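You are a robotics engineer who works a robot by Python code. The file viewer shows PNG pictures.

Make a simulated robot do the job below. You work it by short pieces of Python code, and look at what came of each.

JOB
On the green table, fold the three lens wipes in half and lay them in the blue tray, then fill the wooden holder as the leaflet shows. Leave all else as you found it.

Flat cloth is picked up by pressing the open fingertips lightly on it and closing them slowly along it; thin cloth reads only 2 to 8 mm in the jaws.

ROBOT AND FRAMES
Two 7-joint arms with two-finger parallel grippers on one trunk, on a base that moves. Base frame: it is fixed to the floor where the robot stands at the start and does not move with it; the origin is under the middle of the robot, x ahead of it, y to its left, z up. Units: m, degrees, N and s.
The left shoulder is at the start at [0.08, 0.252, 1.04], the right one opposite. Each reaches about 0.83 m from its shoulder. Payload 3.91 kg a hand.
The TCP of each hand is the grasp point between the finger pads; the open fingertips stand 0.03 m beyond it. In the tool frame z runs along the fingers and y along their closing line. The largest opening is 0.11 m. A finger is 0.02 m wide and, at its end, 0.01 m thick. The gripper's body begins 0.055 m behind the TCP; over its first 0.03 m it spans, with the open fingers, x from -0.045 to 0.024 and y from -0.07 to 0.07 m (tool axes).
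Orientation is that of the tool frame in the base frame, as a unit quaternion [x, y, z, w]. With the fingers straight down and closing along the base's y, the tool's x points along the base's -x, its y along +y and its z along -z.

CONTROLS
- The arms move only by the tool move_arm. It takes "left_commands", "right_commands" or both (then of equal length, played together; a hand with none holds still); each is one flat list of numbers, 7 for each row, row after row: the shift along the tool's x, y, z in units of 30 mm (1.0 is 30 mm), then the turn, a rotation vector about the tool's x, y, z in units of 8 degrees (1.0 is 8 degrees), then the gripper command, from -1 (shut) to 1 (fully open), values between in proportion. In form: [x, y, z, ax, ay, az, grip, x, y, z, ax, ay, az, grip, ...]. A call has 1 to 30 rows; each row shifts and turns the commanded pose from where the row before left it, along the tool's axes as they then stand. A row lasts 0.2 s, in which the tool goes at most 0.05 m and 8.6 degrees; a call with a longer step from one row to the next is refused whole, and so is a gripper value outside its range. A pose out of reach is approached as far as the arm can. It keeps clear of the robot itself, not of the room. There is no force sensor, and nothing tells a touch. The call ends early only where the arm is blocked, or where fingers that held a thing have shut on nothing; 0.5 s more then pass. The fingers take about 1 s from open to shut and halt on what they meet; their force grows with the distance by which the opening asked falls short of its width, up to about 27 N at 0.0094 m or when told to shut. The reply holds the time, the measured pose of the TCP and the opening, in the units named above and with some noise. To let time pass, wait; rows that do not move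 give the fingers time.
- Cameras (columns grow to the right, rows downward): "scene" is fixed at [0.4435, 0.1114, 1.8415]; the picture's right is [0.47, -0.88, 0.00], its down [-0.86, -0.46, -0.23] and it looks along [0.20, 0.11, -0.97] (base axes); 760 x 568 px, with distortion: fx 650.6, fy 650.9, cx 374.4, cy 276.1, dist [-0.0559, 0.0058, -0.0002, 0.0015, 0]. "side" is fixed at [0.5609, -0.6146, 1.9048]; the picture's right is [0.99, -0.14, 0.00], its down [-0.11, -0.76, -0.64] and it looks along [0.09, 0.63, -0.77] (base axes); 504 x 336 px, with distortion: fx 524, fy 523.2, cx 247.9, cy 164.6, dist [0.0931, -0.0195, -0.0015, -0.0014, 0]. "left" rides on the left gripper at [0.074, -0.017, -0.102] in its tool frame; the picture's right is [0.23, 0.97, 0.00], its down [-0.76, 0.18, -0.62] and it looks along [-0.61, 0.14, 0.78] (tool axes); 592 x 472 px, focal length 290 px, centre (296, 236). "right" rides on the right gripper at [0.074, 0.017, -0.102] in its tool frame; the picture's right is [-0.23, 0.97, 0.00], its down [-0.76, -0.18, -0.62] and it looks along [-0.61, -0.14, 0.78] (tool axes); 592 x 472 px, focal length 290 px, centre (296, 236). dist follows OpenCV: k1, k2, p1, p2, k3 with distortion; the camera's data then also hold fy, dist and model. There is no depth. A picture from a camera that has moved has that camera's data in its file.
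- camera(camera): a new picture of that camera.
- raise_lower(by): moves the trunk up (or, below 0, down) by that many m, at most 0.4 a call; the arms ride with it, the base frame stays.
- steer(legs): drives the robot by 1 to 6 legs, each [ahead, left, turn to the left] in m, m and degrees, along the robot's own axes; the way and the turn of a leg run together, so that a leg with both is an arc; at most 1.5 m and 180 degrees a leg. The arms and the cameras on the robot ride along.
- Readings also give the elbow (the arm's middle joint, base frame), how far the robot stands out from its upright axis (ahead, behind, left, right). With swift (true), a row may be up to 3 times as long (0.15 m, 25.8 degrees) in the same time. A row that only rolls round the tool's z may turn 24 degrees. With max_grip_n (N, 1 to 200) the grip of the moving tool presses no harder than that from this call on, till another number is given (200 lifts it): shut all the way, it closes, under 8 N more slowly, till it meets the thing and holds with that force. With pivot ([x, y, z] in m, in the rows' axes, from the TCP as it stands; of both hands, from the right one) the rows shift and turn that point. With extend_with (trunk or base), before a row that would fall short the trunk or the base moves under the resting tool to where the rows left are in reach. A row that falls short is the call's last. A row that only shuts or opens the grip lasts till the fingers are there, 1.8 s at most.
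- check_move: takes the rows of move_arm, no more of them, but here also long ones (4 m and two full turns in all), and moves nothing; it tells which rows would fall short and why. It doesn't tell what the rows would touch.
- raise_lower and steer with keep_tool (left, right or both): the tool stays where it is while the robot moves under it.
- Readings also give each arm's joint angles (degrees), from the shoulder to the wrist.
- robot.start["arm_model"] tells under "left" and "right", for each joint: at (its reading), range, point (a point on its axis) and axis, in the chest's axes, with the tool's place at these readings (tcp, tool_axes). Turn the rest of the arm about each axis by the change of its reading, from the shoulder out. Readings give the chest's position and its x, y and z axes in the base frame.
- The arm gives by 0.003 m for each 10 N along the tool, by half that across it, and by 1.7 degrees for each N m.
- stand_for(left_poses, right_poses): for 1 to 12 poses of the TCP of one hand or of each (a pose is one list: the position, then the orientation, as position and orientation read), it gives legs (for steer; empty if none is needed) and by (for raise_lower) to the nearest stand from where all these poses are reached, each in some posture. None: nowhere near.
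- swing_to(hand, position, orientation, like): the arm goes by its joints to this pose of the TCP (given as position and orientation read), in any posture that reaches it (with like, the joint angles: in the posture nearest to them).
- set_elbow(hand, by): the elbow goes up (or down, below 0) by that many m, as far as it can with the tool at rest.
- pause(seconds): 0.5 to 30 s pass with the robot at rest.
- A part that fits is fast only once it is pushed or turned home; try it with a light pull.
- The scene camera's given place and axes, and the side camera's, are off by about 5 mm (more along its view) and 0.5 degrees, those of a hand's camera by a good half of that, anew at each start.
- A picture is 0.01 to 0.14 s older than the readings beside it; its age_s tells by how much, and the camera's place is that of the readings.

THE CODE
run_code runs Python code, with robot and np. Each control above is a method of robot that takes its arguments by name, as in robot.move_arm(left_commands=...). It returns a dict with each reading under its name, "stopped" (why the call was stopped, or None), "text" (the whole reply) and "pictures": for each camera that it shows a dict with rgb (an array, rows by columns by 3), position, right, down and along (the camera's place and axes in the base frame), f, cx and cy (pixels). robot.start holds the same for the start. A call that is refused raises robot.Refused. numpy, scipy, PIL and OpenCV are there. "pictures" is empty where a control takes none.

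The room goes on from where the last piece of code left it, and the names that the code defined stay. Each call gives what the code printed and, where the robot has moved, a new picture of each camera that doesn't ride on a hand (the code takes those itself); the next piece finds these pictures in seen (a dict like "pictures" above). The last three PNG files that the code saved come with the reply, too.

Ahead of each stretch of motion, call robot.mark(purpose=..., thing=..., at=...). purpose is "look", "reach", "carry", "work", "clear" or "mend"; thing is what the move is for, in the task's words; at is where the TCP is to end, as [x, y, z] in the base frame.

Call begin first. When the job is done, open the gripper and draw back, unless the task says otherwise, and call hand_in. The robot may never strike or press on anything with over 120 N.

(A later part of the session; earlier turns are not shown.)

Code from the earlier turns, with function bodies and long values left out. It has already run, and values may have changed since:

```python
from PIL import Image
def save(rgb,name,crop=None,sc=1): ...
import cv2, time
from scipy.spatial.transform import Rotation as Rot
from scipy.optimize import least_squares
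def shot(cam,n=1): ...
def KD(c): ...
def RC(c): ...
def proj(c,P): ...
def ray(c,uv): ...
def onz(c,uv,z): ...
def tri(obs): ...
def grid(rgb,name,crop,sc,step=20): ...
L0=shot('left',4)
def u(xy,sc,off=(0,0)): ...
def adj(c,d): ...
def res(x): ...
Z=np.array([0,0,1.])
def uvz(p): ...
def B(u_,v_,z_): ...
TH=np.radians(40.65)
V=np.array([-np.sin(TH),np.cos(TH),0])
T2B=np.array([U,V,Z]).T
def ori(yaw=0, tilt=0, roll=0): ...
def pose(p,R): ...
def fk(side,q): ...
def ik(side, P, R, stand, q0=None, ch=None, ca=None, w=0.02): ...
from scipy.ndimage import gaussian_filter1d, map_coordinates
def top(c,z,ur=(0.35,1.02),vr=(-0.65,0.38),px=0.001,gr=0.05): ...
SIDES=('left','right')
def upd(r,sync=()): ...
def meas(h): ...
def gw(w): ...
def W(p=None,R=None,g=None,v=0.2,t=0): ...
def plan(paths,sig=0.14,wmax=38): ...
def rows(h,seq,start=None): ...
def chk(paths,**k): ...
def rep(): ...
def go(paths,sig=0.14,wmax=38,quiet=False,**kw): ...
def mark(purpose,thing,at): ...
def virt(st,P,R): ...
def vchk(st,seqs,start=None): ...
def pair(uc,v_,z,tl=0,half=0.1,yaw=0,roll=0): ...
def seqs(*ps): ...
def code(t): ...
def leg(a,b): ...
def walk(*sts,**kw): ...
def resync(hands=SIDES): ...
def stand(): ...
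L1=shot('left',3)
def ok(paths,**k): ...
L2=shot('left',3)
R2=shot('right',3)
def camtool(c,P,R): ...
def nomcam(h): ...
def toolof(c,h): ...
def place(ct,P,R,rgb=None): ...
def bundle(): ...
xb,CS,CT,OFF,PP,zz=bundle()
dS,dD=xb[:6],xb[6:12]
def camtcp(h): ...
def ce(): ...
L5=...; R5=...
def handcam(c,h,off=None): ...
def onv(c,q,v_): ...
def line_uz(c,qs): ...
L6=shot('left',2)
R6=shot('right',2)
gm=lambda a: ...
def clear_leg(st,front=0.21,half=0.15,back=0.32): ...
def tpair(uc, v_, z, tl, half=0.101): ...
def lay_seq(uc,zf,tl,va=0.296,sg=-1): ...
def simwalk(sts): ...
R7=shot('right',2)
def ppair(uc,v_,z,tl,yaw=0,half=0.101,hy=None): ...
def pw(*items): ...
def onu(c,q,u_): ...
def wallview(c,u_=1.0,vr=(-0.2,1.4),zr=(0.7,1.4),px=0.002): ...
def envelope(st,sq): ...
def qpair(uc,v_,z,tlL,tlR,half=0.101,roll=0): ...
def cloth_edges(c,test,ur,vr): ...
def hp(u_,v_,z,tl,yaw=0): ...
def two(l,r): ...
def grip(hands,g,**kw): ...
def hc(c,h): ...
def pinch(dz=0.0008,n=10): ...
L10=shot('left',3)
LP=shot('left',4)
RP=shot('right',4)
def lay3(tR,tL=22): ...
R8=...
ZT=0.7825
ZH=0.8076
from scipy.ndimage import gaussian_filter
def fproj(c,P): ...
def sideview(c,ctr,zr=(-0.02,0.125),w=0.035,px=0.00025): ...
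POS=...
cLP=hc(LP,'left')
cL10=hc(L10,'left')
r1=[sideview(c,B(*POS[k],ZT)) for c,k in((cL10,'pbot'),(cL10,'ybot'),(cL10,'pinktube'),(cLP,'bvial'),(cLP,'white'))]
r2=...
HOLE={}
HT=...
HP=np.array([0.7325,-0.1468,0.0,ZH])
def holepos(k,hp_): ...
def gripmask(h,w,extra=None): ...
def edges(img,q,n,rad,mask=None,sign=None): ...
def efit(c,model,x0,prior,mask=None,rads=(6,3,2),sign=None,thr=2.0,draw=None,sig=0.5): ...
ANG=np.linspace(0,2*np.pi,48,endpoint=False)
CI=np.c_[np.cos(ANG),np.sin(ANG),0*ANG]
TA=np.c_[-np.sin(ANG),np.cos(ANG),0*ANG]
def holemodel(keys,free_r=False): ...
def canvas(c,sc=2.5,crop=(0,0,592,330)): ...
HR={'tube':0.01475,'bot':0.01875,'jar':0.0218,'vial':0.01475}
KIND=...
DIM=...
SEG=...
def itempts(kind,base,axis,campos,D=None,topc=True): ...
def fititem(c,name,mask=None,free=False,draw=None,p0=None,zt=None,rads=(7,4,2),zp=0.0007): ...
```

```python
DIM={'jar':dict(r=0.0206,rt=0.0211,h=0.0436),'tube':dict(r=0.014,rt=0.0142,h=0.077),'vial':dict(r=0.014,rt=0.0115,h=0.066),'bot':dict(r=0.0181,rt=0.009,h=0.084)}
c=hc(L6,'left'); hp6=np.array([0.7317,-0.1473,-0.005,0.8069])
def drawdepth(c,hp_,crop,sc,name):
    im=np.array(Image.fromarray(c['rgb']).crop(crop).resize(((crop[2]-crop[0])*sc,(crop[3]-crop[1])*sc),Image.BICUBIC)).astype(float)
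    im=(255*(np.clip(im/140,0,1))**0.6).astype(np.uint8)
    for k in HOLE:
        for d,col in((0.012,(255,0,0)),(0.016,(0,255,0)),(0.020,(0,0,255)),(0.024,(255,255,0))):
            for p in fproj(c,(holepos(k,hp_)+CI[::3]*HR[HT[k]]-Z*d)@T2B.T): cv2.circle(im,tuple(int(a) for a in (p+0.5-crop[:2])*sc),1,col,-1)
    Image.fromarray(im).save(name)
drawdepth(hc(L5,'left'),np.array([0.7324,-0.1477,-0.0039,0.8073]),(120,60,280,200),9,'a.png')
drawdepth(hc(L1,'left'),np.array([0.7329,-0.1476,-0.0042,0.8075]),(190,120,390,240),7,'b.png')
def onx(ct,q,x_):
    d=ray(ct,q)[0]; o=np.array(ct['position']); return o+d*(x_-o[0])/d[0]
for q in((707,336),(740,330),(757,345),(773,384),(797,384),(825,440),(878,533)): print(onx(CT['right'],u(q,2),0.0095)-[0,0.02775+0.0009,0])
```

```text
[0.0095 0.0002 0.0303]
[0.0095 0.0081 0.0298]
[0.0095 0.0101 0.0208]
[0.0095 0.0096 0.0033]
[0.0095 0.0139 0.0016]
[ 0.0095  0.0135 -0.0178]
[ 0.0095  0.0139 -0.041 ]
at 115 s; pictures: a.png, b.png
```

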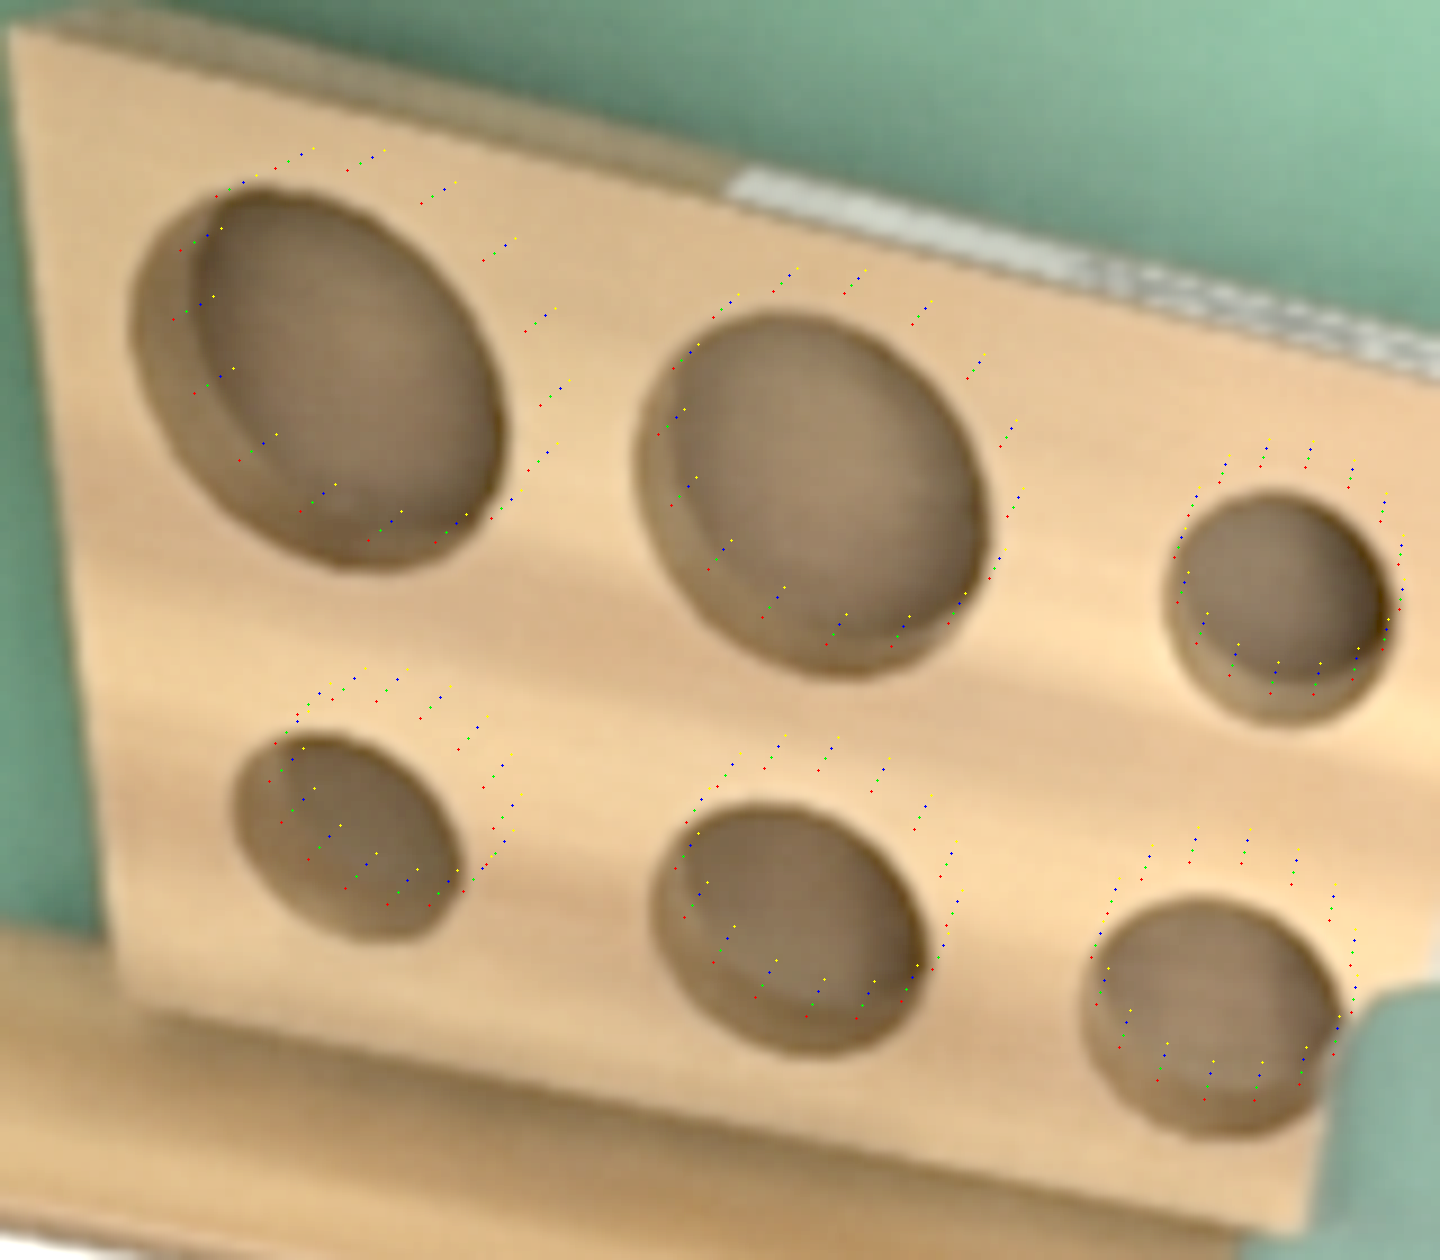

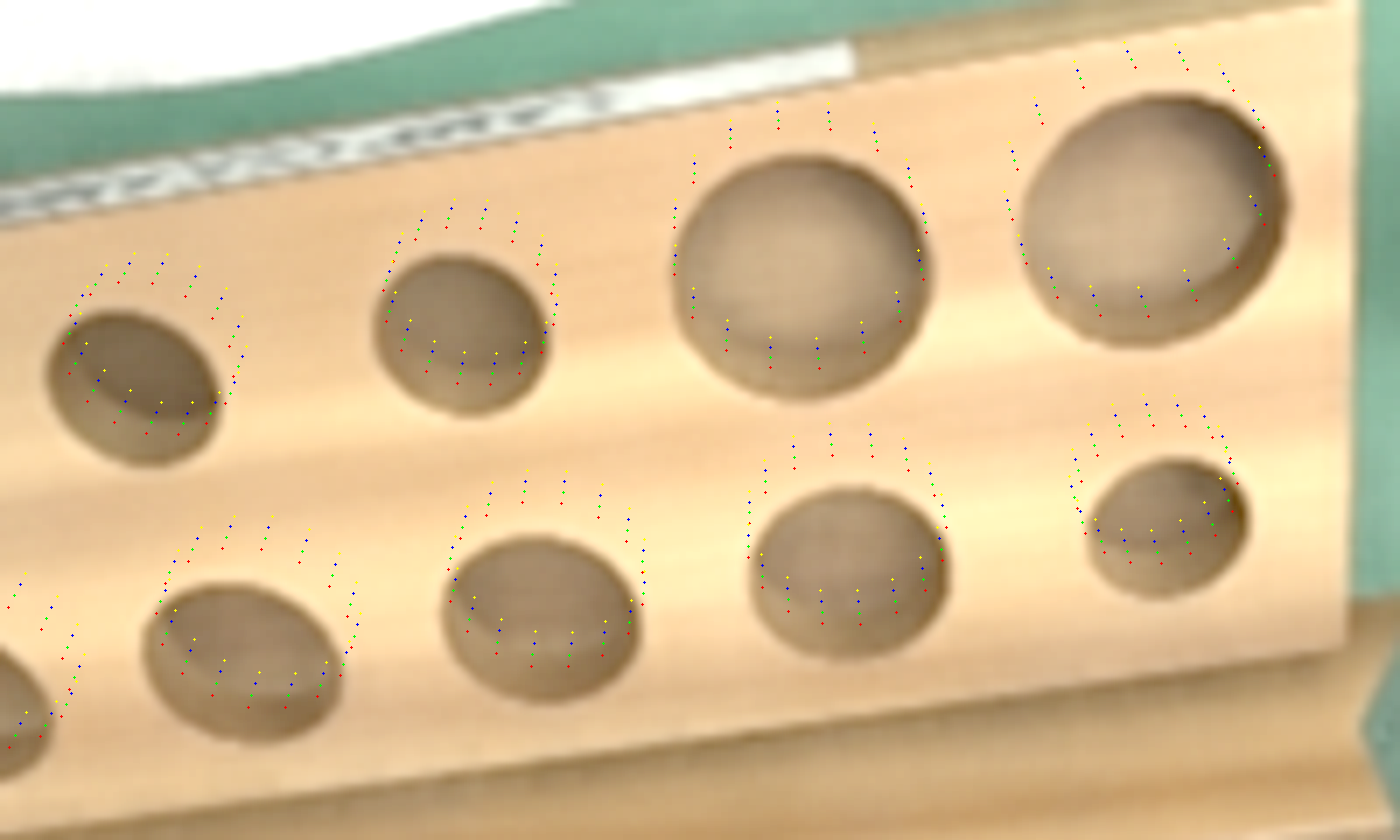

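```python
DEPTH=0.018; HP=np.array([0.7328,-0.1472,-0.003,ZH])
POS.update(pbot=np.array([0.6847,-0.5655]),ybot=np.array([0.7355,-0.463]),pinktube=np.array([0.7774,-0.565]),bvial=np.array([0.875,-0.559]),teal=np.array([0.586,-0.0045]),rbot=np.array([0.4925,-0.0005]),bbot=np.array([0.591,-0.307]),yjar=np.array([0.726,-0.3905]),rvial=np.array([0.4935,-0.294]))
TARGET=dict(pinktube='B6',pbot='B5',rbot='B4',ybot='B3',bbot='B2',teal='B1',yjar='F6',white='F5',bvial='F4',rvial='F3',orange='F2',black='F1')
CYL={'jar':[(0.021,0.044)],'tube':[(0.0143,0.077)],'vial':[(0.014,0.048),(0.012,0.068)],'bot':[(0.018,0.066),(0.0092,0.085),(0.003,0.099)]}
HG={'jar':0.038,'tube':0.058,'vial':0.041,'bot':0.048}; ZG=0.018
def boxpts(lo,hi,st=0.006):
    ax=[np.linspace(a,b,max(2,int(np.ceil((b-a)/st))+1)) for a,b in zip(lo,hi)]; G=np.stack(np.meshgrid(*ax,indexing='ij'),-1).reshape(-1,3)
    return G[((G==lo)|(G==hi)).any(1)]
def handpts(h,w):
    sg=-1 if h=='left' else 1; F=[]
    for s_ in(1,-1):
        F+=[boxpts((-0.01,w/2,0.003),(0.01,w/2+0.01,0.03),0.004)*[1,s_,1],boxpts((-0.01,w/2,-0.055),(0.01,w/2+0.015,0.003),0.005)*[1,s_,1]]
    rs=np.random.RandomState(0).randn(250,3); rs/=np.linalg.norm(rs,axis=1,keepdims=True)
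    return np.vstack(F),np.vstack([boxpts((-0.045,-0.07,-0.115),(0.024,0.07,-0.055),0.008),boxpts((-0.065,-0.022,-0.165),(-0.04,0.022,-0.10),0.012),boxpts((0.058,sg*0.018-0.02,-0.13),(0.1,sg*0.018+0.02,-0.09),0.01),rs*0.056+[0,0,-0.19]])
def sbox(P,lo,hi):
    q=np.maximum(np.array(lo)-P,P-np.array(hi)); return np.linalg.norm(np.maximum(q,0),axis=1)+np.minimum(q.max(1),0)
def sdf(P,state,flat=True):
    o={'stand':sbox(P,(0.797,-0.366,0.7),(1,0.081,0.854)),'wall':1.0-P[:,0],'tray':sbox(P,(0.674,0.131,0.7),(0.973,0.323,0.82))}
    if flat: o['holder']=sbox(P,(0.6725,-0.3235,0.7),(0.793,0.030,0.8076)); o['table']=P[:,2]-ZT
    nrm=np.array([-0.245,0.159])/np.hypot(0.245,0.159); d1=(P[:,[0,2]]-[0.801,0.855])@nrm
    q=np.c_[d1,np.maximum(-0.36-P[:,1],P[:,1]-0.068),P[:,2]-1.12,0.85-P[:,2]]; o['leaflet']=np.linalg.norm(np.maximum(q,0),axis=1)+np.minimum(q.max(1),0)
    for k,b in state.items():
        rr=np.hypot(P[:,0]-b[0],P[:,1]-b[1]); d=np.full(len(P),9.)
        for r_,h_ in CYL[KIND[k]]:
            q=np.c_[rr-r_,P[:,2]-b[2]-h_]; d=np.minimum(d,np.linalg.norm(np.maximum(q,0),axis=1)+np.minimum(q.max(1),0))
        o[k]=d
    k=min(o,key=lambda k:o[k].min()); return o[k].min(),k
def gpose(base_uvz,kind,yaw,tl):
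    R=ori(yaw,tl); return B(base_uvz[0],base_uvz[1],base_uvz[2]+HG[kind])-R.apply([0,0,ZG]),R
HPT={}
def clearance(h,P,R,w,state,flat=False):
    key=(h,round(w,3))
    if key not in HPT: HPT[key]=handpts(h,w)
    F,Bd=HPT[key]; M=R.as_matrix().T@T2B; p=uvz(P)
    return sdf(F@M+p,state,flat),sdf(Bd@M+p,state,True)
STATE={k:np.r_[POS[k],ZT] for k in POS}
ORDER=[('pinktube','right'),('pbot','right'),('rbot','left'),('ybot','right'),('bbot','right'),('teal','left'),('yjar','right'),('bvial','right'),('white','right'),('rvial','right'),('orange','left'),('black','right')]
def reachinfo(h,P,R,st):
    Rb=Rot.from_rotvec(Z*(TH+np.radians(st[2]))); wr=Rb.inv().apply(P-R.apply([0,0,0.19])-B(st[0],st[1],0)); sg=1 if h=='left' else -1
    return np.linalg.norm(wr-[0.08,sg*0.252,1.043]),wr[0],-sg*wr[1]
st=(0.16,-0.19,0); state=dict(STATE); yaws=np.arange(-60,106,15)
for name,h in ORDER:
    kind=KIND[name]; b0=state.pop(name); b1=holepos(TARGET[name],HP)-Z*DEPTH; D_=DIM[kind]['r']*2
    print(name,h,'yaws',yaws)
    for tl in ((15,) if name not in('white','black','bvial') else (20,30)):
        for lab,b,w in(('pick',b0,D_+0.02),('place',b1,D_+0.008)):
            o=[]
            for y in yaws:
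                P,R=gpose(b,kind,y,tl); f,bd=clearance(h,P,R,w,state); d,fw,cr=reachinfo(h,P,R,st)
                o.append('%3d/%3d%s'%(min(f[0]*1000,99),min(bd[0]*1000,99),'R' if d>0.625 else('X' if cr>0.08 else ' ')))
            print('   ',tl,lab.ljust(5),' '.join(o))
    state[name]=b1
```

```text
pinktube right yaws [-60 -45 -30 -15   0  15  30  45  60  75  90 105]
    15 pick   34/ 24   40/ 30   48/ 42   53/ 36   51/ 37   52/ 44   48/ 42   40/ 31   35/ 24   33/ 31   36/ 38   36/ 42 
    15 place   5/ 12    6/ 17    9/ 26   13/ 38   17/ 53   13/ 38    9/ 26    6/ 17    5/ 12    5/ 11    6/  5    4/ -1 
pbot right yaws [-60 -45 -30 -15   0  15  30  45  60  75  90 105]
    15 pick   52/ 32   50/ 38   53/ 46   53/ 49   56/ 49   60/ 59   68/ 74   77/ 86   85/ 92   81/ 90   72/ 81   64/ 66 
    15 place   0/  7    3/ 12    8/ 21    6/ 33    6/ 41    4/ 33    2/ 21    3/ 12    0/  7    0/  6   -1/  0   -3/ -7 
rbot left yaws [-60 -45 -30 -15   0  15  30  45  60  75  90 105]
    15 pick   41/ 54   47/ 61   56/ 69   64/ 74   69/ 76   62/ 73   53/ 66   44/ 58   39/ 53   36/ 49   36/ 43   32/ 36 
    15 place   0/  7    3/ 12    6/ 20    3/ 26    2/ 23    0/ 19    1/ 15    3/ 12    0/  7    0/  6   -1/  0   -4/ -7 
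ybot right yaws [-60 -45 -30 -15   0  15  30  45  60  75  90 105]
    15 pick   35/ 52   27/ 60   18/ 66   13/ 66   13/ 69   13/ 74   12/ 78   16/ 82   24/ 86   33/ 88   41/ 83   41/ 70 
    15 place   0/  6X   3/ 11X   6/ 20X   3/ 26X   2/ 23    0/ 19    1/ 15    3/ 11    0/  6    0/  6   -1/  0   -4/ -7 
bbot right yaws [-60 -45 -30 -15   0  15  30  45  60  75  90 105]
    15 pick   43/ 44   50/ 50   61/ 57   68/ 60   68/ 60   60/ 57   50/ 50   43/ 44   40/ 45   42/ 51   42/ 58   44/ 62 
    15 place   0/  6R   3/ 11R   6/ 20R   3/ 26X   2/ 23X   0/ 19X   1/ 15X   3/ 11X   0/  6X   0/  5   -2/  0   -4/ -7R
teal left yaws [-60 -45 -30 -15   0  15  30  45  60  75  90 105]
    15 pick   97/ 99   97/ 99   97/ 99   99/ 99   99/ 99   99/ 99   99/ 99   99/ 99   99/ 99   99/ 99   98/ 98   97/ 97 
    15 place   4/ 12    5/ 17    8/ 26   10/ 36    9/ 32    6/ 28    6/ 25    5/ 17    4/ 12    4/ 11    5/  4    4/ -2 
yjar right yaws [-60 -45 -30 -15   0  15  30  45  60  75  90 105]
    15 pick   25/ 22   26/ 20   32/ 29   39/ 35   46/ 39   50/ 43   57/ 54   54/ 64   44/ 52   36/ 36   31/ 30   25/ 31 
    15 place   8/ 10   14/ 16   23/ 20   28/ 25   33/ 37   29/ 46   23/ 44   14/ 42    8/ 39    4/ 35    4/ 31    2/ 24 
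bvial right yaws [-60 -45 -30 -15   0  15  30  45  60  75  90 105]
    20 pick   17/ 55   22/ 63   30/ 72   38/ 83   44/ 88   37/ 87   29/ 75   22/ 63   17/ 55R  17/ 52R  18/ 54R  14/ 39R
    20 place   9/ 12   12/ 20   18/ 26   24/ 33   29/ 45   24/ 33   18/ 25   12/ 20    9/ 12    7/  4    7/  8    4/ 12 
    30 pick   17/ 41   21/ 58   29/ 66   37/ 81   43/ 84   36/ 84   28/ 84   21/ 73   16/ 63   17/ 56R  17/ 54R  13/ 34R
    30 place   8/ 13X  11/ 24X  17/ 33   23/ 45   28/ 59   23/ 44   17/ 32   11/ 23    8/ 13    8/  0    7/  0    4/  7 
white right yaws [-60 -45 -30 -15   0  15  30  45  60  75  90 105]
    20 pick    8/-18R  12/-11R  18/  0R  26/ 15R  36/ 29R  26/ 15R  18/  0R  12/-11R   8/-18R   5/-21R   4/-19R  -2/-34R
    20 place   4/ 10    7/ 18    0/ 23    0/ 31    2/ 40    0/ 42    1/ 37    7/ 30    3/ 24    1/ 19    0/ 15   -1/  9 
    30 pick    7/-11R  11/  0R  17/ 13   25/ 29   35/ 47   25/ 29R  17/ 13R  11/  0R   7/-11R   6/-17R   4/-19R  -5/-39R
    30 place   3/ 11    0/ 21   -1/ 26    0/ 33    2/ 41    0/ 48    0/ 43    4/ 33    3/ 22    3/ 12    0/ 12   -1/ 11 
rvial right yaws [-60 -45 -30 -15   0  15  30  45  60  75  90 105]
    15 pick   99/ 99   99/ 99   99/ 99   99/ 99   99/ 99   99/ 99   99/ 99   99/ 99   99/ 99   99/ 99   99/ 99   99/ 99 
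    15 place   9/ 13X  13/ 19X  13/ 23X  12/ 27X  13/ 38   10/ 27    8/ 23   12/ 19    9/ 12    6/  6    7/ 14    4/ 12 
orange left yaws [-60 -45 -30 -15   0  15  30  45  60  75  90 105]
    15 pick   21/ 44   15/ 58   11/ 55    9/ 45   11/ 37    9/ 33   10/ 29   13/ 21   20/ 18   27/ 21   26/ 17   26/ 21 
    15 place   4/ 21   11/ 25    8/ 31    6/ 35    6/ 37    3/ 24    3/ 20   10/ 16    4/ 10    0/  3    0/ 13   -1/  9 
black right yaws [-60 -45 -30 -15   0  15  30  45  60  75  90 105]
    20 pick    7/-46R   3/-37    2/-32    3/-22    8/-10    8/-12   11/ -9   15/ -2   21/  9R  30/ 23R  40/ 25R  30/ 10R
    20 place   7/ 41R   7/ 45R   0/ 48X   0/ 51X   2/ 44X   0/ 30X   1/ 23X   7/ 17X   7/ 10X   5/  2X   4/  8X   2/ 19X
    30 pick   -2/-50   -4/-46   -2/-37    1/-25    8/-10    9/ -8   11/ -2   14/  8   20/ 22   28/ 27R  38/ 25R  28/  5R
    30 place   6/ 46R   6/ 52R   0/ 57X   0/ 61X   2/ 56X   0/ 42X   0/ 28X   4/ 21X   6/ 11X   7/  0X   4/  0X   2/  4X
at 115 s; pictures: none, as the robot has not moved
```

```python
def frontmodel(hp_):
    def m(x):
        vs=np.r_[np.linspace(-0.17,-0.115,25),np.linspace(0.115,0.17,25)]; a=hp_[2]; P=[]
        for dz in(0,-x[1]): P.append(np.c_[hp_[0]-x[0]*np.cos(a)-vs*np.sin(a),hp_[1]-x[0]*np.sin(a)+vs*np.cos(a),np.full(len(vs),hp_[3]+dz)])
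        P=np.vstack(P); return P@T2B.T,np.tile(V,(len(P),1))
    return m
for nm,c,h,w in (('L2',L2,'left',0.0555),('L10',L10,'left',0.055),('L1',L1,'left',0.11),('R6',R6,'right',0.003),('RP',RP,'right',0.003)):
    cc=hc(c,h); cv_=canvas(c); x_,info=efit(cc,holemodel(list(HOLE)),HP,[0.005,0.005,0.02,0.004],gripmask(h,w),draw=cv_)
    y_,i2=efit(cc,frontmodel(x_),[0.0595,0.025],[0.003,0.004],gripmask(h,w),rads=(3,2,1.5),draw=cv_,thr=1); print(nm,x_,info,y_,i2)
    if nm=='L2': Image.fromarray(cv_[0]).save('a.png')
HG['bot']=0.055
PLAN=dict(pinktube=('right',12,0,0),pbot=('right',10,-5,-5),rbot=('left',10,0,-20),ybot=('right',10,-5,5),bbot=('right',12,45,10),teal=('left',10,-10,-10),
 bvial=('right',20,0,0),white=('right',28,0,0),yjar=('right',12,25,40),rvial=('right',8,10,10),black=('right',28,58,50),orange=('left',12,-40,-40))
for st in [(0.16,-0.19,10),(0.18,-0.19,6),(0.17,-0.15,6),(0.19,-0.17,8)]:
    o=[]
    for name,(h,tl,y0,y1) in PLAN.items():
        k=KIND[name]; b0=STATE[name]; b1=holepos(TARGET[name],HP)-Z*DEPTH
        sq=[gpose(b0+Z*0.08,k,y0,tl),gpose(b0,k,y0,tl),gpose(b0+Z*0.08,k,y0,tl),gpose(b1+Z*0.09,k,y1,tl),gpose(b1,k,y1,tl)]
        t=vchk(st,{h:sq})
        if 'every' not in t: o.append(name+': '+t[:150])
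    print(st); [print('    ',a) for a in o]
```

```text
L2 [ 0.7318 -0.1481 -0.0029  0.8074] {'n': 190, 'inl': 190, 'rms': 0.28, 'sd': array([0.18, 0.12, 1.22, 0.19])} [0.0602 0.0245] {'n': 100, 'inl': 100, 'rms': 0.15, 'sd': array([0.13, 0.32])}
L10 [ 0.7333 -0.1474 -0.0036  0.806 ] {'n': 383, 'inl': 383, 'rms': 0.21, 'sd': array([0.33, 0.46, 1.53, 0.41])} [0.0605 0.0241] {'n': 50, 'inl': 50, 'rms': 0.08, 'sd': array([0.21, 0.6 ])}
L1 [ 0.7328 -0.1476 -0.0042  0.8075] {'n': 426, 'inl': 426, 'rms': 0.12, 'sd': array([0.22, 0.11, 1.25, 0.36])} [0.0602 0.0238] {'n': 72, 'inl': 72, 'rms': 0.14, 'sd': array([0.21, 0.87])}
R6 [ 0.7332 -0.1446 -0.001   0.809 ] {'n': 472, 'inl': 472, 'rms': 0.14, 'sd': array([0.41, 0.44, 1.5 , 0.5 ])} [0.0603 0.0243] {'n': 88, 'inl': 88, 'rms': 0.16, 'sd': array([0.29, 0.72])}
RP [ 0.7351 -0.1462  0.0017  0.8077] {'n': 458, 'inl': 458, 'rms': 0.18, 'sd': array([0.61, 0.42, 1.9 , 0.53])} [0.0608 0.0245] {'n': 45, 'inl': 45, 'rms': 0.13, 'sd': array([0.45, 0.74])}
(0.16, -0.19, 10)
     rbot: left hand would fall short: row 4, 5 (row 4: the arm would meet the other arm; short by 0.168 m and 11.0 degrees; the last pose is in reach with the t
     teal: left hand would fall short: row 4, 5 (row 4: the arm would meet the other arm; short by 0.09 m and 0.0 degrees; the last pose is in reach with the tru
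     rvial: right hand would fall short: row 1, 2, 3 (row 1: joint 4 at its end (1 is at the shoulder); short by 0.033 m and 4.0 degrees; another posture of the a
     black: right hand would fall short: row 1, 2, 3, 4 (row 1: joint 7 at its end (1 is at the shoulder); short by 0.314 m and 13.0 degrees; another posture of t
     orange: left hand would fall short: row 1, 2, 3, 4, 5 (row 1: joint 7 at its end (1 is at the shoulder); short by 0.007 m and 4.0 degrees; the last pose is in
(0.18, -0.19, 6)
     rbot: left hand would fall short: row 1, 2, 3, 4, 5 (row 1: joint 4 at its end (1 is at the shoulder); short by 0.014 m and 2.0 degrees; the last pose is in
     teal: left hand would fall short: row 4, 5 (row 4: the arm would meet the other arm; short by 0.033 m and 0.0 degrees; the last pose is in reach with the tr
     rvial: right hand would fall short: row 1, 2, 3 (row 1: joint 4 at its end (1 is at the shoulder); short by 0.03 m and 3.0 degrees; another posture of the ar
     black: right hand would fall short: row 1, 2, 3, 4 (row 1: joint 7 at its end (1 is at the shoulder); short by 0.296 m and 13.0 degrees; another posture of t
     orange: left hand would fall short: row 4, 5 (row 4: the arm would meet the other arm; short by 0.018 m and 0.0 degrees; another posture of the arm reaches th
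(0.17, -0.15, 6)
     rbot: left hand would fall short: row 4, 5 (row 4: the arm would meet the other arm; short by 0.156 m and 10.0 degrees; the last pose is in reach with the t
     teal: left hand would fall short: row 4, 5 (row 4: the arm would meet the other arm; short by 0.071 m and 0.0 degrees; the last pose is in reach with the tr
     rvial: right hand would fall short: row 1, 2, 3 (row 1: joint 4 at its end (1 is at the shoulder); short by 0.046 m and 5.0 degrees; another posture of the a
     black: right hand would fall short: row 1, 2, 3, 4 (row 1: joint 7 at its end (1 is at the shoulder); short by 0.336 m and 14.0 degrees; another posture of t
     orange: left hand would fall short: row 4, 5 (row 4: the arm would meet the other arm; short by 0.076 m and 0.0 degrees; the last pose is in reach with the tr
(0.19, -0.17, 8)
     rbot: left hand would fall short: row 1, 2, 3, 4, 5 (row 1: joint 4 at its end (1 is at the shoulder); short by 0.007 m and 1.0 degrees; the last pose is in
     teal: left hand would fall short: row 4, 5 (row 4: the arm would meet the other arm; short by 0.055 m and 0.0 degrees; the last pose is in reach with the tr
     rvial: right hand would fall short: row 1, 2, 3, 4 (row 1: joint 4 at its end (1 is at the shoulder); short by 0.062 m and 6.0 degrees; another posture of th
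     black: right hand would fall short: row 1, 2, 3, 4 (row 1: joint 7 at its end (1 is at the shoulder); short by 0.294 m and 12.0 degrees; another posture of t
     orange: left hand would fall short: row 4, 5 (row 4: the arm would meet the other arm; short by 0.054 m and 0.0 degrees; another posture of the arm reaches th
at 115 s; pictures: scene, side, a.png
```

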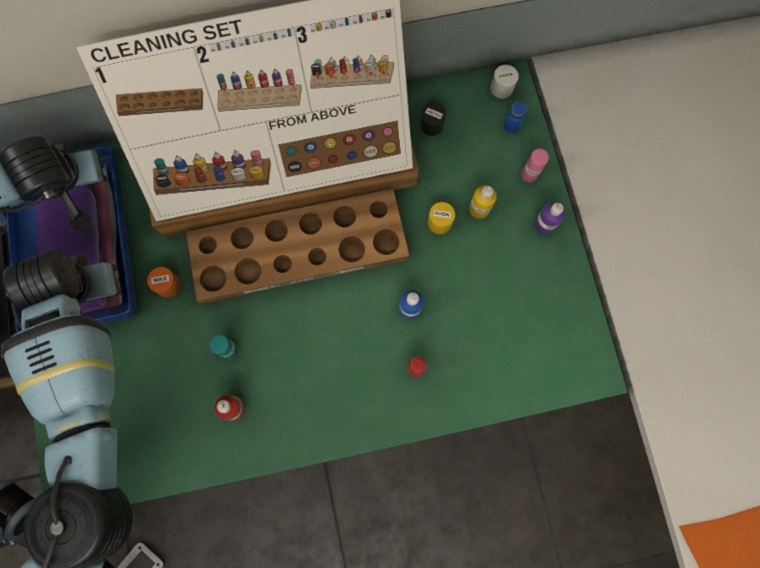

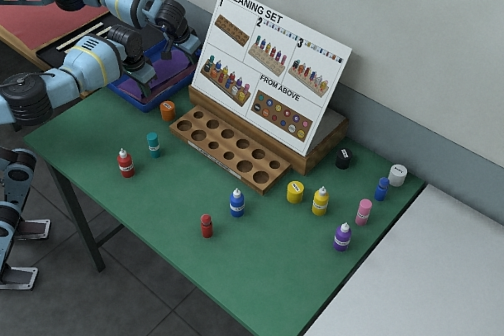

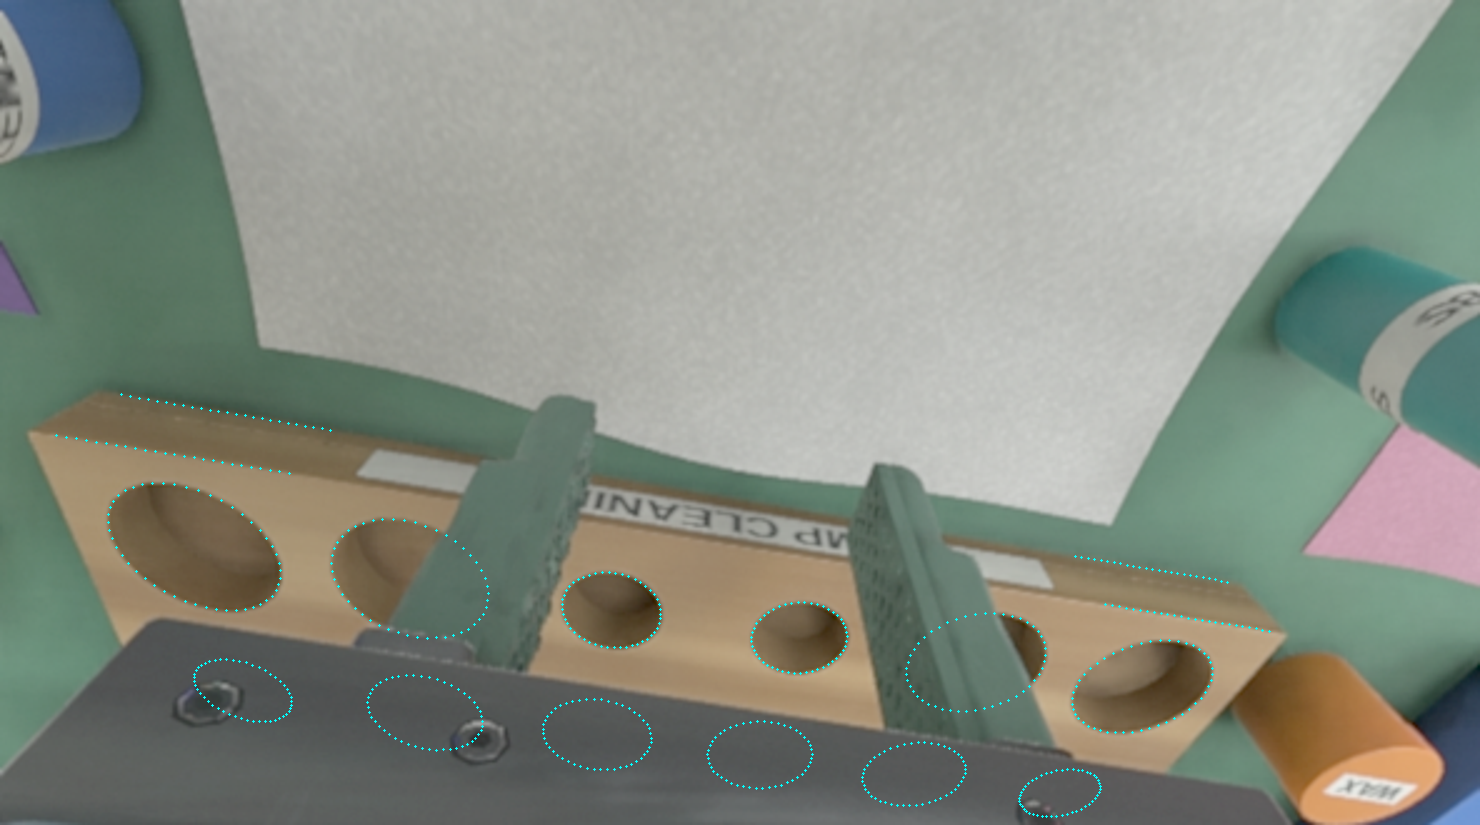

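```python
HH=0.0243; ZT=ZH-HH
STATE={k:np.r_[POS[k],ZT] for k in POS}
def rel(st,f,l,z,yaw=0,tl=0):
    a=np.radians(st[2]); return B(st[0]+f*np.cos(a)-l*np.sin(a),st[1]+f*np.sin(a)+l*np.cos(a),z),ori(st[2]+yaw,tl)
def park(st,h): return rel(st,0.42,0.27 if h=='left' else -0.27,0.98,0,8)
def vitem(st,name,h,tl,y0,y1):
    k=KIND[name]; b0=STATE[name]; b1=holepos(TARGET[name],HP)-Z*DEPTH; o='left' if h=='right' else 'right'
    sq=[park(st,h),gpose(b0+Z*0.08,k,y0,tl),gpose(b0,k,y0,tl),gpose(b0+Z*0.08,k,y0,tl),gpose(b1+Z*0.09,k,y1,tl),gpose(b1,k,y1,tl)]
    t=vchk(st,{h:sq,o:[park(st,o)]*len(sq)}); return 'ok' if 'every' in t else t.split('short:')[1][:95]
for st in [(0.15,-0.18,10),(0.16,-0.18,15),(0.13,-0.17,8)]:
    print(st)
    for name,p in PLAN.items():
        t=vitem(st,name,*p)
        if t!='ok': print('   ',name,t)
    for p in ((8,-50,0),(0,0,0),(12,-60,-10)): print('    rvial',p,vitem(st,'rvial','right',*p))
for st in [(0.16,-0.18,15),(0.17,-0.2,25),(0.2,-0.2,25),(0.2,-0.18,35),(0.22,-0.2,30)]:
    for p in ((28,58,50),(32,50,48)): print(st,'black',p,vitem(st,'black','right',*p))
```

```text
(0.15, -0.18, 10)
    rvial  row 2, 3, 4 (row 2: joint 4 at its end (1 is at the shoulder); short by 0.043 m and 0.0 degree
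    black  row 2, 3, 4, 5 (row 2: joint 7 at its end (1 is at the shoulder); short by 0.118 m and 20.0 de
    orange  row 2, 3, 4 (row 2: joint 7 at its end (1 is at the shoulder); short by 0.011 m and 2.0 degree
    rvial (8, -50, 0)  row 3, 4 (row 3: joint 4 at its end (1 is at the shoulder); short by 0.081 m and 0.0 degrees; 
    rvial (0, 0, 0)  row 3, 4 (row 3: joint 4 at its end (1 is at the shoulder); short by 0.06 m and 0.0 degrees; a
    rvial (12, -60, -10)  row 3, 4 (row 3: joint 4 at its end (1 is at the shoulder); short by 0.05 m and 0.0 degrees; a
(0.16, -0.18, 15)
    rbot  row 5, 6 (row 5: the arm would meet the robot's body; short by 0.029 m and 2.0 degrees; no cle
    rvial  row 2, 3, 4, 5 (row 2: joint 4 at its end (1 is at the shoulder); short by 0.07 m and 2.0 degr
    black  row 2, 3, 4, 5 (row 2: joint 7 at its end (1 is at the shoulder); short by 0.111 m and 18.0 de
    orange  row 2, 3, 4 (row 2: joint 7 at its end (1 is at the shoulder); short by 0.017 m and 4.0 degree
    rvial (8, -50, 0)  row 2, 3, 4 (row 2: joint 4 at its end (1 is at the shoulder); short by 0.057 m and 22.0 degre
    rvial (0, 0, 0)  row 2, 3, 4 (row 2: joint 4 at its end (1 is at the shoulder); short by 0.044 m and 4.0 degree
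    rvial (12, -60, -10)  row 2, 3, 4 (row 2: joint 4 at its end (1 is at the shoulder); short by 0.058 m and 26.0 degre
(0.13, -0.17, 8)
    white  row 2, 3, 4 (row 2: joint 7 at its end (1 is at the shoulder); short by 0.005 m and 0.0 degree
    rvial  row 2, 3, 4 (row 2: joint 4 at its end (1 is at the shoulder); short by 0.006 m and 0.0 degree
    black  row 2, 3, 4, 5 (row 2: joint 7 at its end (1 is at the shoulder); short by 0.136 m and 22.0 de
    orange  row 2, 3, 4 (row 2: joint 7 at its end (1 is at the shoulder); short by 0.011 m and 2.0 degree
    rvial (8, -50, 0) ok
    rvial (0, 0, 0) ok
    rvial (12, -60, -10) ok
(0.16, -0.18, 15) black (28, 58, 50)  row 2, 3, 4, 5 (row 2: joint 7 at its end (1 is at the shoulder); short by 0.111 m and 18.0 de
(0.16, -0.18, 15) black (32, 50, 48)  row 2, 3, 4, 5 (row 2: joint 7 at its end (1 is at the shoulder); short by 0.088 m and 13.0 de
(0.17, -0.2, 25) black (28, 58, 50)  row 2, 3, 4, 5 (row 2: joint 7 at its end (1 is at the shoulder); short by 0.105 m and 14.0 de
(0.17, -0.2, 25) black (32, 50, 48)  row 2, 3, 4, 5 (row 2: joint 7 at its end (1 is at the shoulder); short by 0.082 m and 10.0 de
(0.2, -0.2, 25) black (28, 58, 50)  row 2, 3, 4, 5 (row 2: joint 7 at its end (1 is at the shoulder); short by 0.089 m and 12.0 de
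(0.2, -0.2, 25) black (32, 50, 48)  row 2, 3, 4, 5 (row 2: joint 7 at its end (1 is at the shoulder); short by 0.066 m and 9.0 deg
(0.2, -0.18, 35) black (28, 58, 50)  row 2, 3, 4, 5 (row 2: joint 1, 7 at its end (1 is at the shoulder); short by 0.123 m and 11.0
(0.2, -0.18, 35) black (32, 50, 48)  row 2, 3, 4, 5 (row 2: joint 7 at its end (1 is at the shoulder); short by 0.099 m and 8.0 deg
(0.22, -0.2, 30) black (28, 58, 50)  row 2, 3, 4, 5 (row 2: joint 7 at its end (1 is at the shoulder); short by 0.089 m and 11.0 de
(0.22, -0.2, 30) black (32, 50, 48)  row 2, 3, 4, 5 (row 2: joint 7 at its end (1 is at the shoulder); short by 0.066 m and 7.0 deg
at 115 s; pictures: scene, side
```

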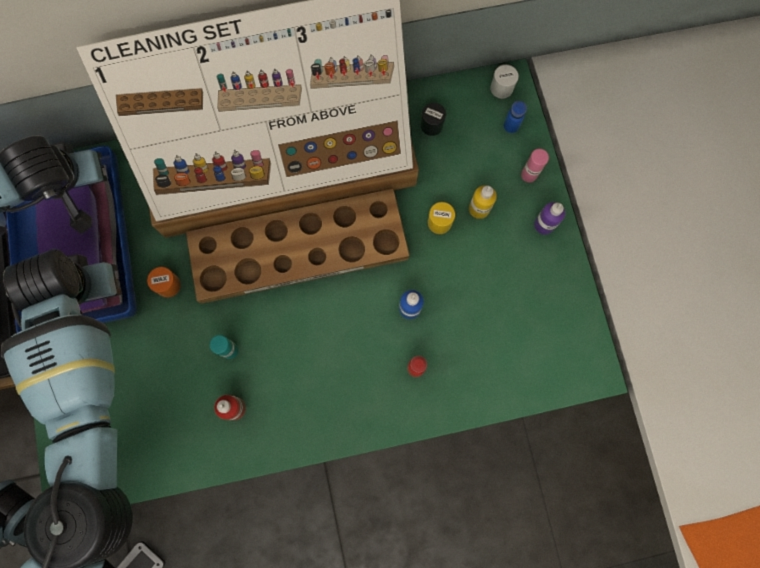

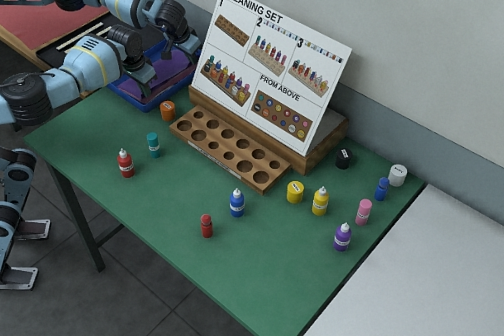

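```python
PLAN.update(rvial=('right',3,-10,-5),white=('right',31,-8,-3),bvial=('right',22,-5,-5),orange=('left',12,-15,-42),black=('right',-30,58-180,40-180))
def vitem(st,name,h,tl,y0,y1):
    k=KIND[name]; b0=STATE[name]; b1=holepos(TARGET[name],HP)-Z*DEPTH; o='left' if h=='right' else 'right'
    sq=[park(st,h)]+([(park(st,h)[0],ori(-70,0))] if abs(y0)>90 else [])+[gpose(b0+Z*0.06,k,y0,tl),gpose(b0,k,y0,tl),gpose(b0+Z*0.06,k,y0,tl),gpose(np.r_[(b0[0]+b1[0])/2-0.1,(b0[1]+b1[1])/2,b0[2]+0.08],k,(y0+y1)/2,tl),gpose(b1+Z*0.07,k,y1,tl),gpose(b1,k,y1,tl)]
    if name in('rvial','rbot'): sq.pop(-3)
    t=vchk(st,{h:sq,o:[park(st,o)]*len(sq)}); return 'ok' if 'every' in t else t.split('short:')[1][:110]
for st in [(0.13,-0.17,8),(0.135,-0.18,8),(0.14,-0.17,10),(0.125,-0.19,10),(0.14,-0.15,12)]:
    print(st)
    for name,p in PLAN.items():
        t=vitem(st,name,*p)
        if t!='ok': print('   ',name,t)
state={k:holepos(TARGET[k],HP)-Z*DEPTH for k in TARGET if k not in('black','orange')}
for tl in(-24,-30,-36):
    for lab,b,w in(('pick',STATE['black'],0.062),('place',holepos('F1',HP)-Z*DEPTH,0.05)):
        print(tl,lab,[(y,)+tuple('%d%s'%(a*1000,n[:3]) for a,n in clearance('right',*gpose(b,'jar',y-180,tl),w,state)) for y in(20,30,40,50,60,70)])
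```

```text
(0.13, -0.17, 8)
(0.135, -0.18, 8)
(0.14, -0.17, 10)
    rvial  row 2, 3, 4 (row 2: joint 4 at its end (1 is at the shoulder); short by 0.013 m and 2.0 degrees; another post
(0.125, -0.19, 10)
(0.14, -0.15, 12)
    rbot  row 5, 6 (row 5: the arm would meet the robot's body; short by 0.038 m and 2.0 degrees; no clear posture reac
    rvial  row 2, 3, 4 (row 2: joint 4 at its end (1 is at the shoulder); short by 0.035 m and 5.0 degrees; another post
-24 pick [(20, '9sta', '-3lea'), (30, '11sta', '2lea'), (40, '13sta', '11lea'), (50, '16sta', '20lea'), (60, '21sta', '17lea'), (70, '26sta', '14lea')]
-24 place [(20, '26bbo', '39rvi'), (30, '21tea', '27rvi'), (40, '16tea', '19rvi'), (50, '10tea', '16bbo'), (60, '7tea', '10bbo'), (70, '6tea', '3bbo')]
-30 pick [(20, '10sta', '0lea'), (30, '10sta', '6lea'), (40, '12sta', '16lea'), (50, '16sta', '26lea'), (60, '20sta', '30lea'), (70, '25sta', '28lea')]
-30 place [(20, '25tea', '37rvi'), (30, '21tea', '24rvi'), (40, '15tea', '12rvi'), (50, '10tea', '10rvi'), (60, '6tea', '11bbo'), (70, '5tea', '3bbo')]
-36 pick [(20, '9sta', '1lea'), (30, '10sta', '10lea'), (40, '12sta', '21lea'), (50, '15sta', '32lea'), (60, '20sta', '43lea'), (70, '25sta', '37wal')]
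-36 place [(20, '25tea', '35rvi'), (30, '20tea', '22rvi'), (40, '14tea', '7rvi'), (50, '9tea', '2rvi'), (60, '6tea', '9rvi'), (70, '5tea', '3bbo')]
at 115 s; pictures: scene, side
```

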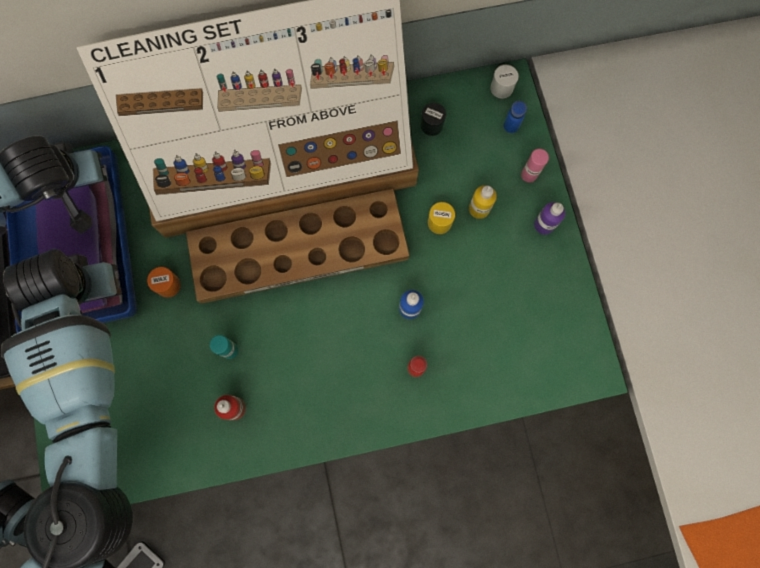

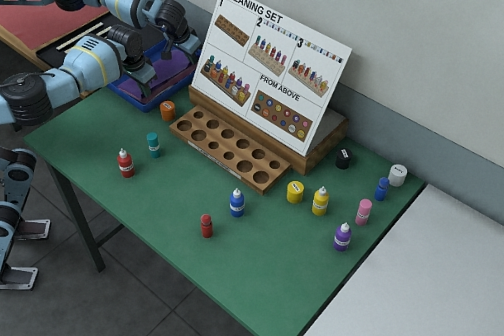

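```python
HST=(0.13,-0.18,8.5); st=stand()
pk={h:park(st,h) for h in SIDES}
mark('clear','purple lens wipe',pk['left'][0])
grip(SIDES,gw(0.026))
pa=pw((qpair(0.82,0.182,0.89,20,10),dict(v=0.1)),(qpair(0.76,0.22,0.94,15,9),dict()),(pk,dict(g=gw(0.05))))
if ok(pa): go(pa)
S9=shot('scene',6); D9=shot('side',6); Image.fromarray(np.hstack([top(c,0.798,ur=(0.63,1.02),vr=(0.08,0.37),px=0.0005) for c in (adj(S9,dS),adj(D9,dD))])).save('a.png')
save(gm(D9['rgb']),'b.png',(90,20,220,120),10)
simwalk([(0.065,0.44,-44),(0.065,0.15,-20),HST])
```

```text
grip [0.0255, 0.0258] t 115.2 None
rows 16 every row is in reach
left [0.723  0.4557 0.9805] err mm [-0.1  0.2  0.5] rot [ 0.  -0.1  0. ] w 0.0509 [150.8, 62.6, -96.2, 127.9, -76.2, 93.3, -114.8] elb [0.8  0.77 1.12]
right [0.3214 0.094  0.9802] err mm [-0.4 -0.2  0.2] rot [0.1 0.  0.1] w 0.0505 [144.4, 63.4, -89.0, 127.7, -77.4, 96.4, -115.0] elb [0.01 0.05 1.11]
t 119.2 stand [  0.2413   0.5869 -48.0038] chest [-0.1341, 0.5957, 1.0541]
[  0.21   0.56 -47.2 ] rect 0.102 circ 0.312 [array([0.69, 0.43]), array([0.29, 0.07])]
[  0.17   0.53 -46.4 ] rect 0.106 circ 0.317 [array([0.65, 0.41]), array([0.26, 0.04])]
[  0.13   0.5  -45.6 ] rect 0.110 circ 0.327 [array([0.62, 0.39]), array([0.24, 0.01])]
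[  0.1    0.47 -44.8 ] rect 0.114 circ 0.343 [array([0.59, 0.37]), array([ 0.21, -0.02])]
[  0.06   0.44 -44.  ] rect 0.119 circ 0.364 [array([0.55, 0.34]), array([ 0.18, -0.05])]
[  0.06   0.38 -39.2 ] rect 0.106 circ 0.359 [array([0.55, 0.33]), array([ 0.21, -0.09])]
[  0.05   0.32 -34.4 ] rect 0.101 circ 0.359 [array([0.55, 0.31]), array([ 0.24, -0.14])]
[  0.05   0.27 -29.6 ] rect 0.103 circ 0.359 [array([0.55, 0.29]), array([ 0.28, -0.18])]
[  0.06   0.21 -24.8 ] rect 0.103 circ 0.361 [array([0.55, 0.28]), array([ 0.32, -0.21])]
[  0.06   0.15 -20.  ] rect 0.112 circ 0.367 [array([0.55, 0.26]), array([ 0.37, -0.25])]
[  0.06   0.08 -14.3 ] rect 0.146 circ 0.396 [array([0.54, 0.24]), array([ 0.41, -0.28])]
[ 0.07  0.01 -8.6 ] rect 0.182 circ 0.429 [array([0.53, 0.22]), array([ 0.45, -0.32])]
[ 0.08 -0.05 -2.9 ] rect 0.219 circ 0.463 [array([0.52, 0.2 ]), array([ 0.49, -0.34])]
[ 0.1  -0.12  2.8 ] rect 0.257 circ 0.499 [array([0.51, 0.17]), array([ 0.54, -0.37])]
[ 0.13 -0.18  8.5 ] rect 0.294 circ 0.536 [array([0.51, 0.15]), array([ 0.59, -0.38])]
at 119 s; pictures: scene, side, a.png, b.png
```

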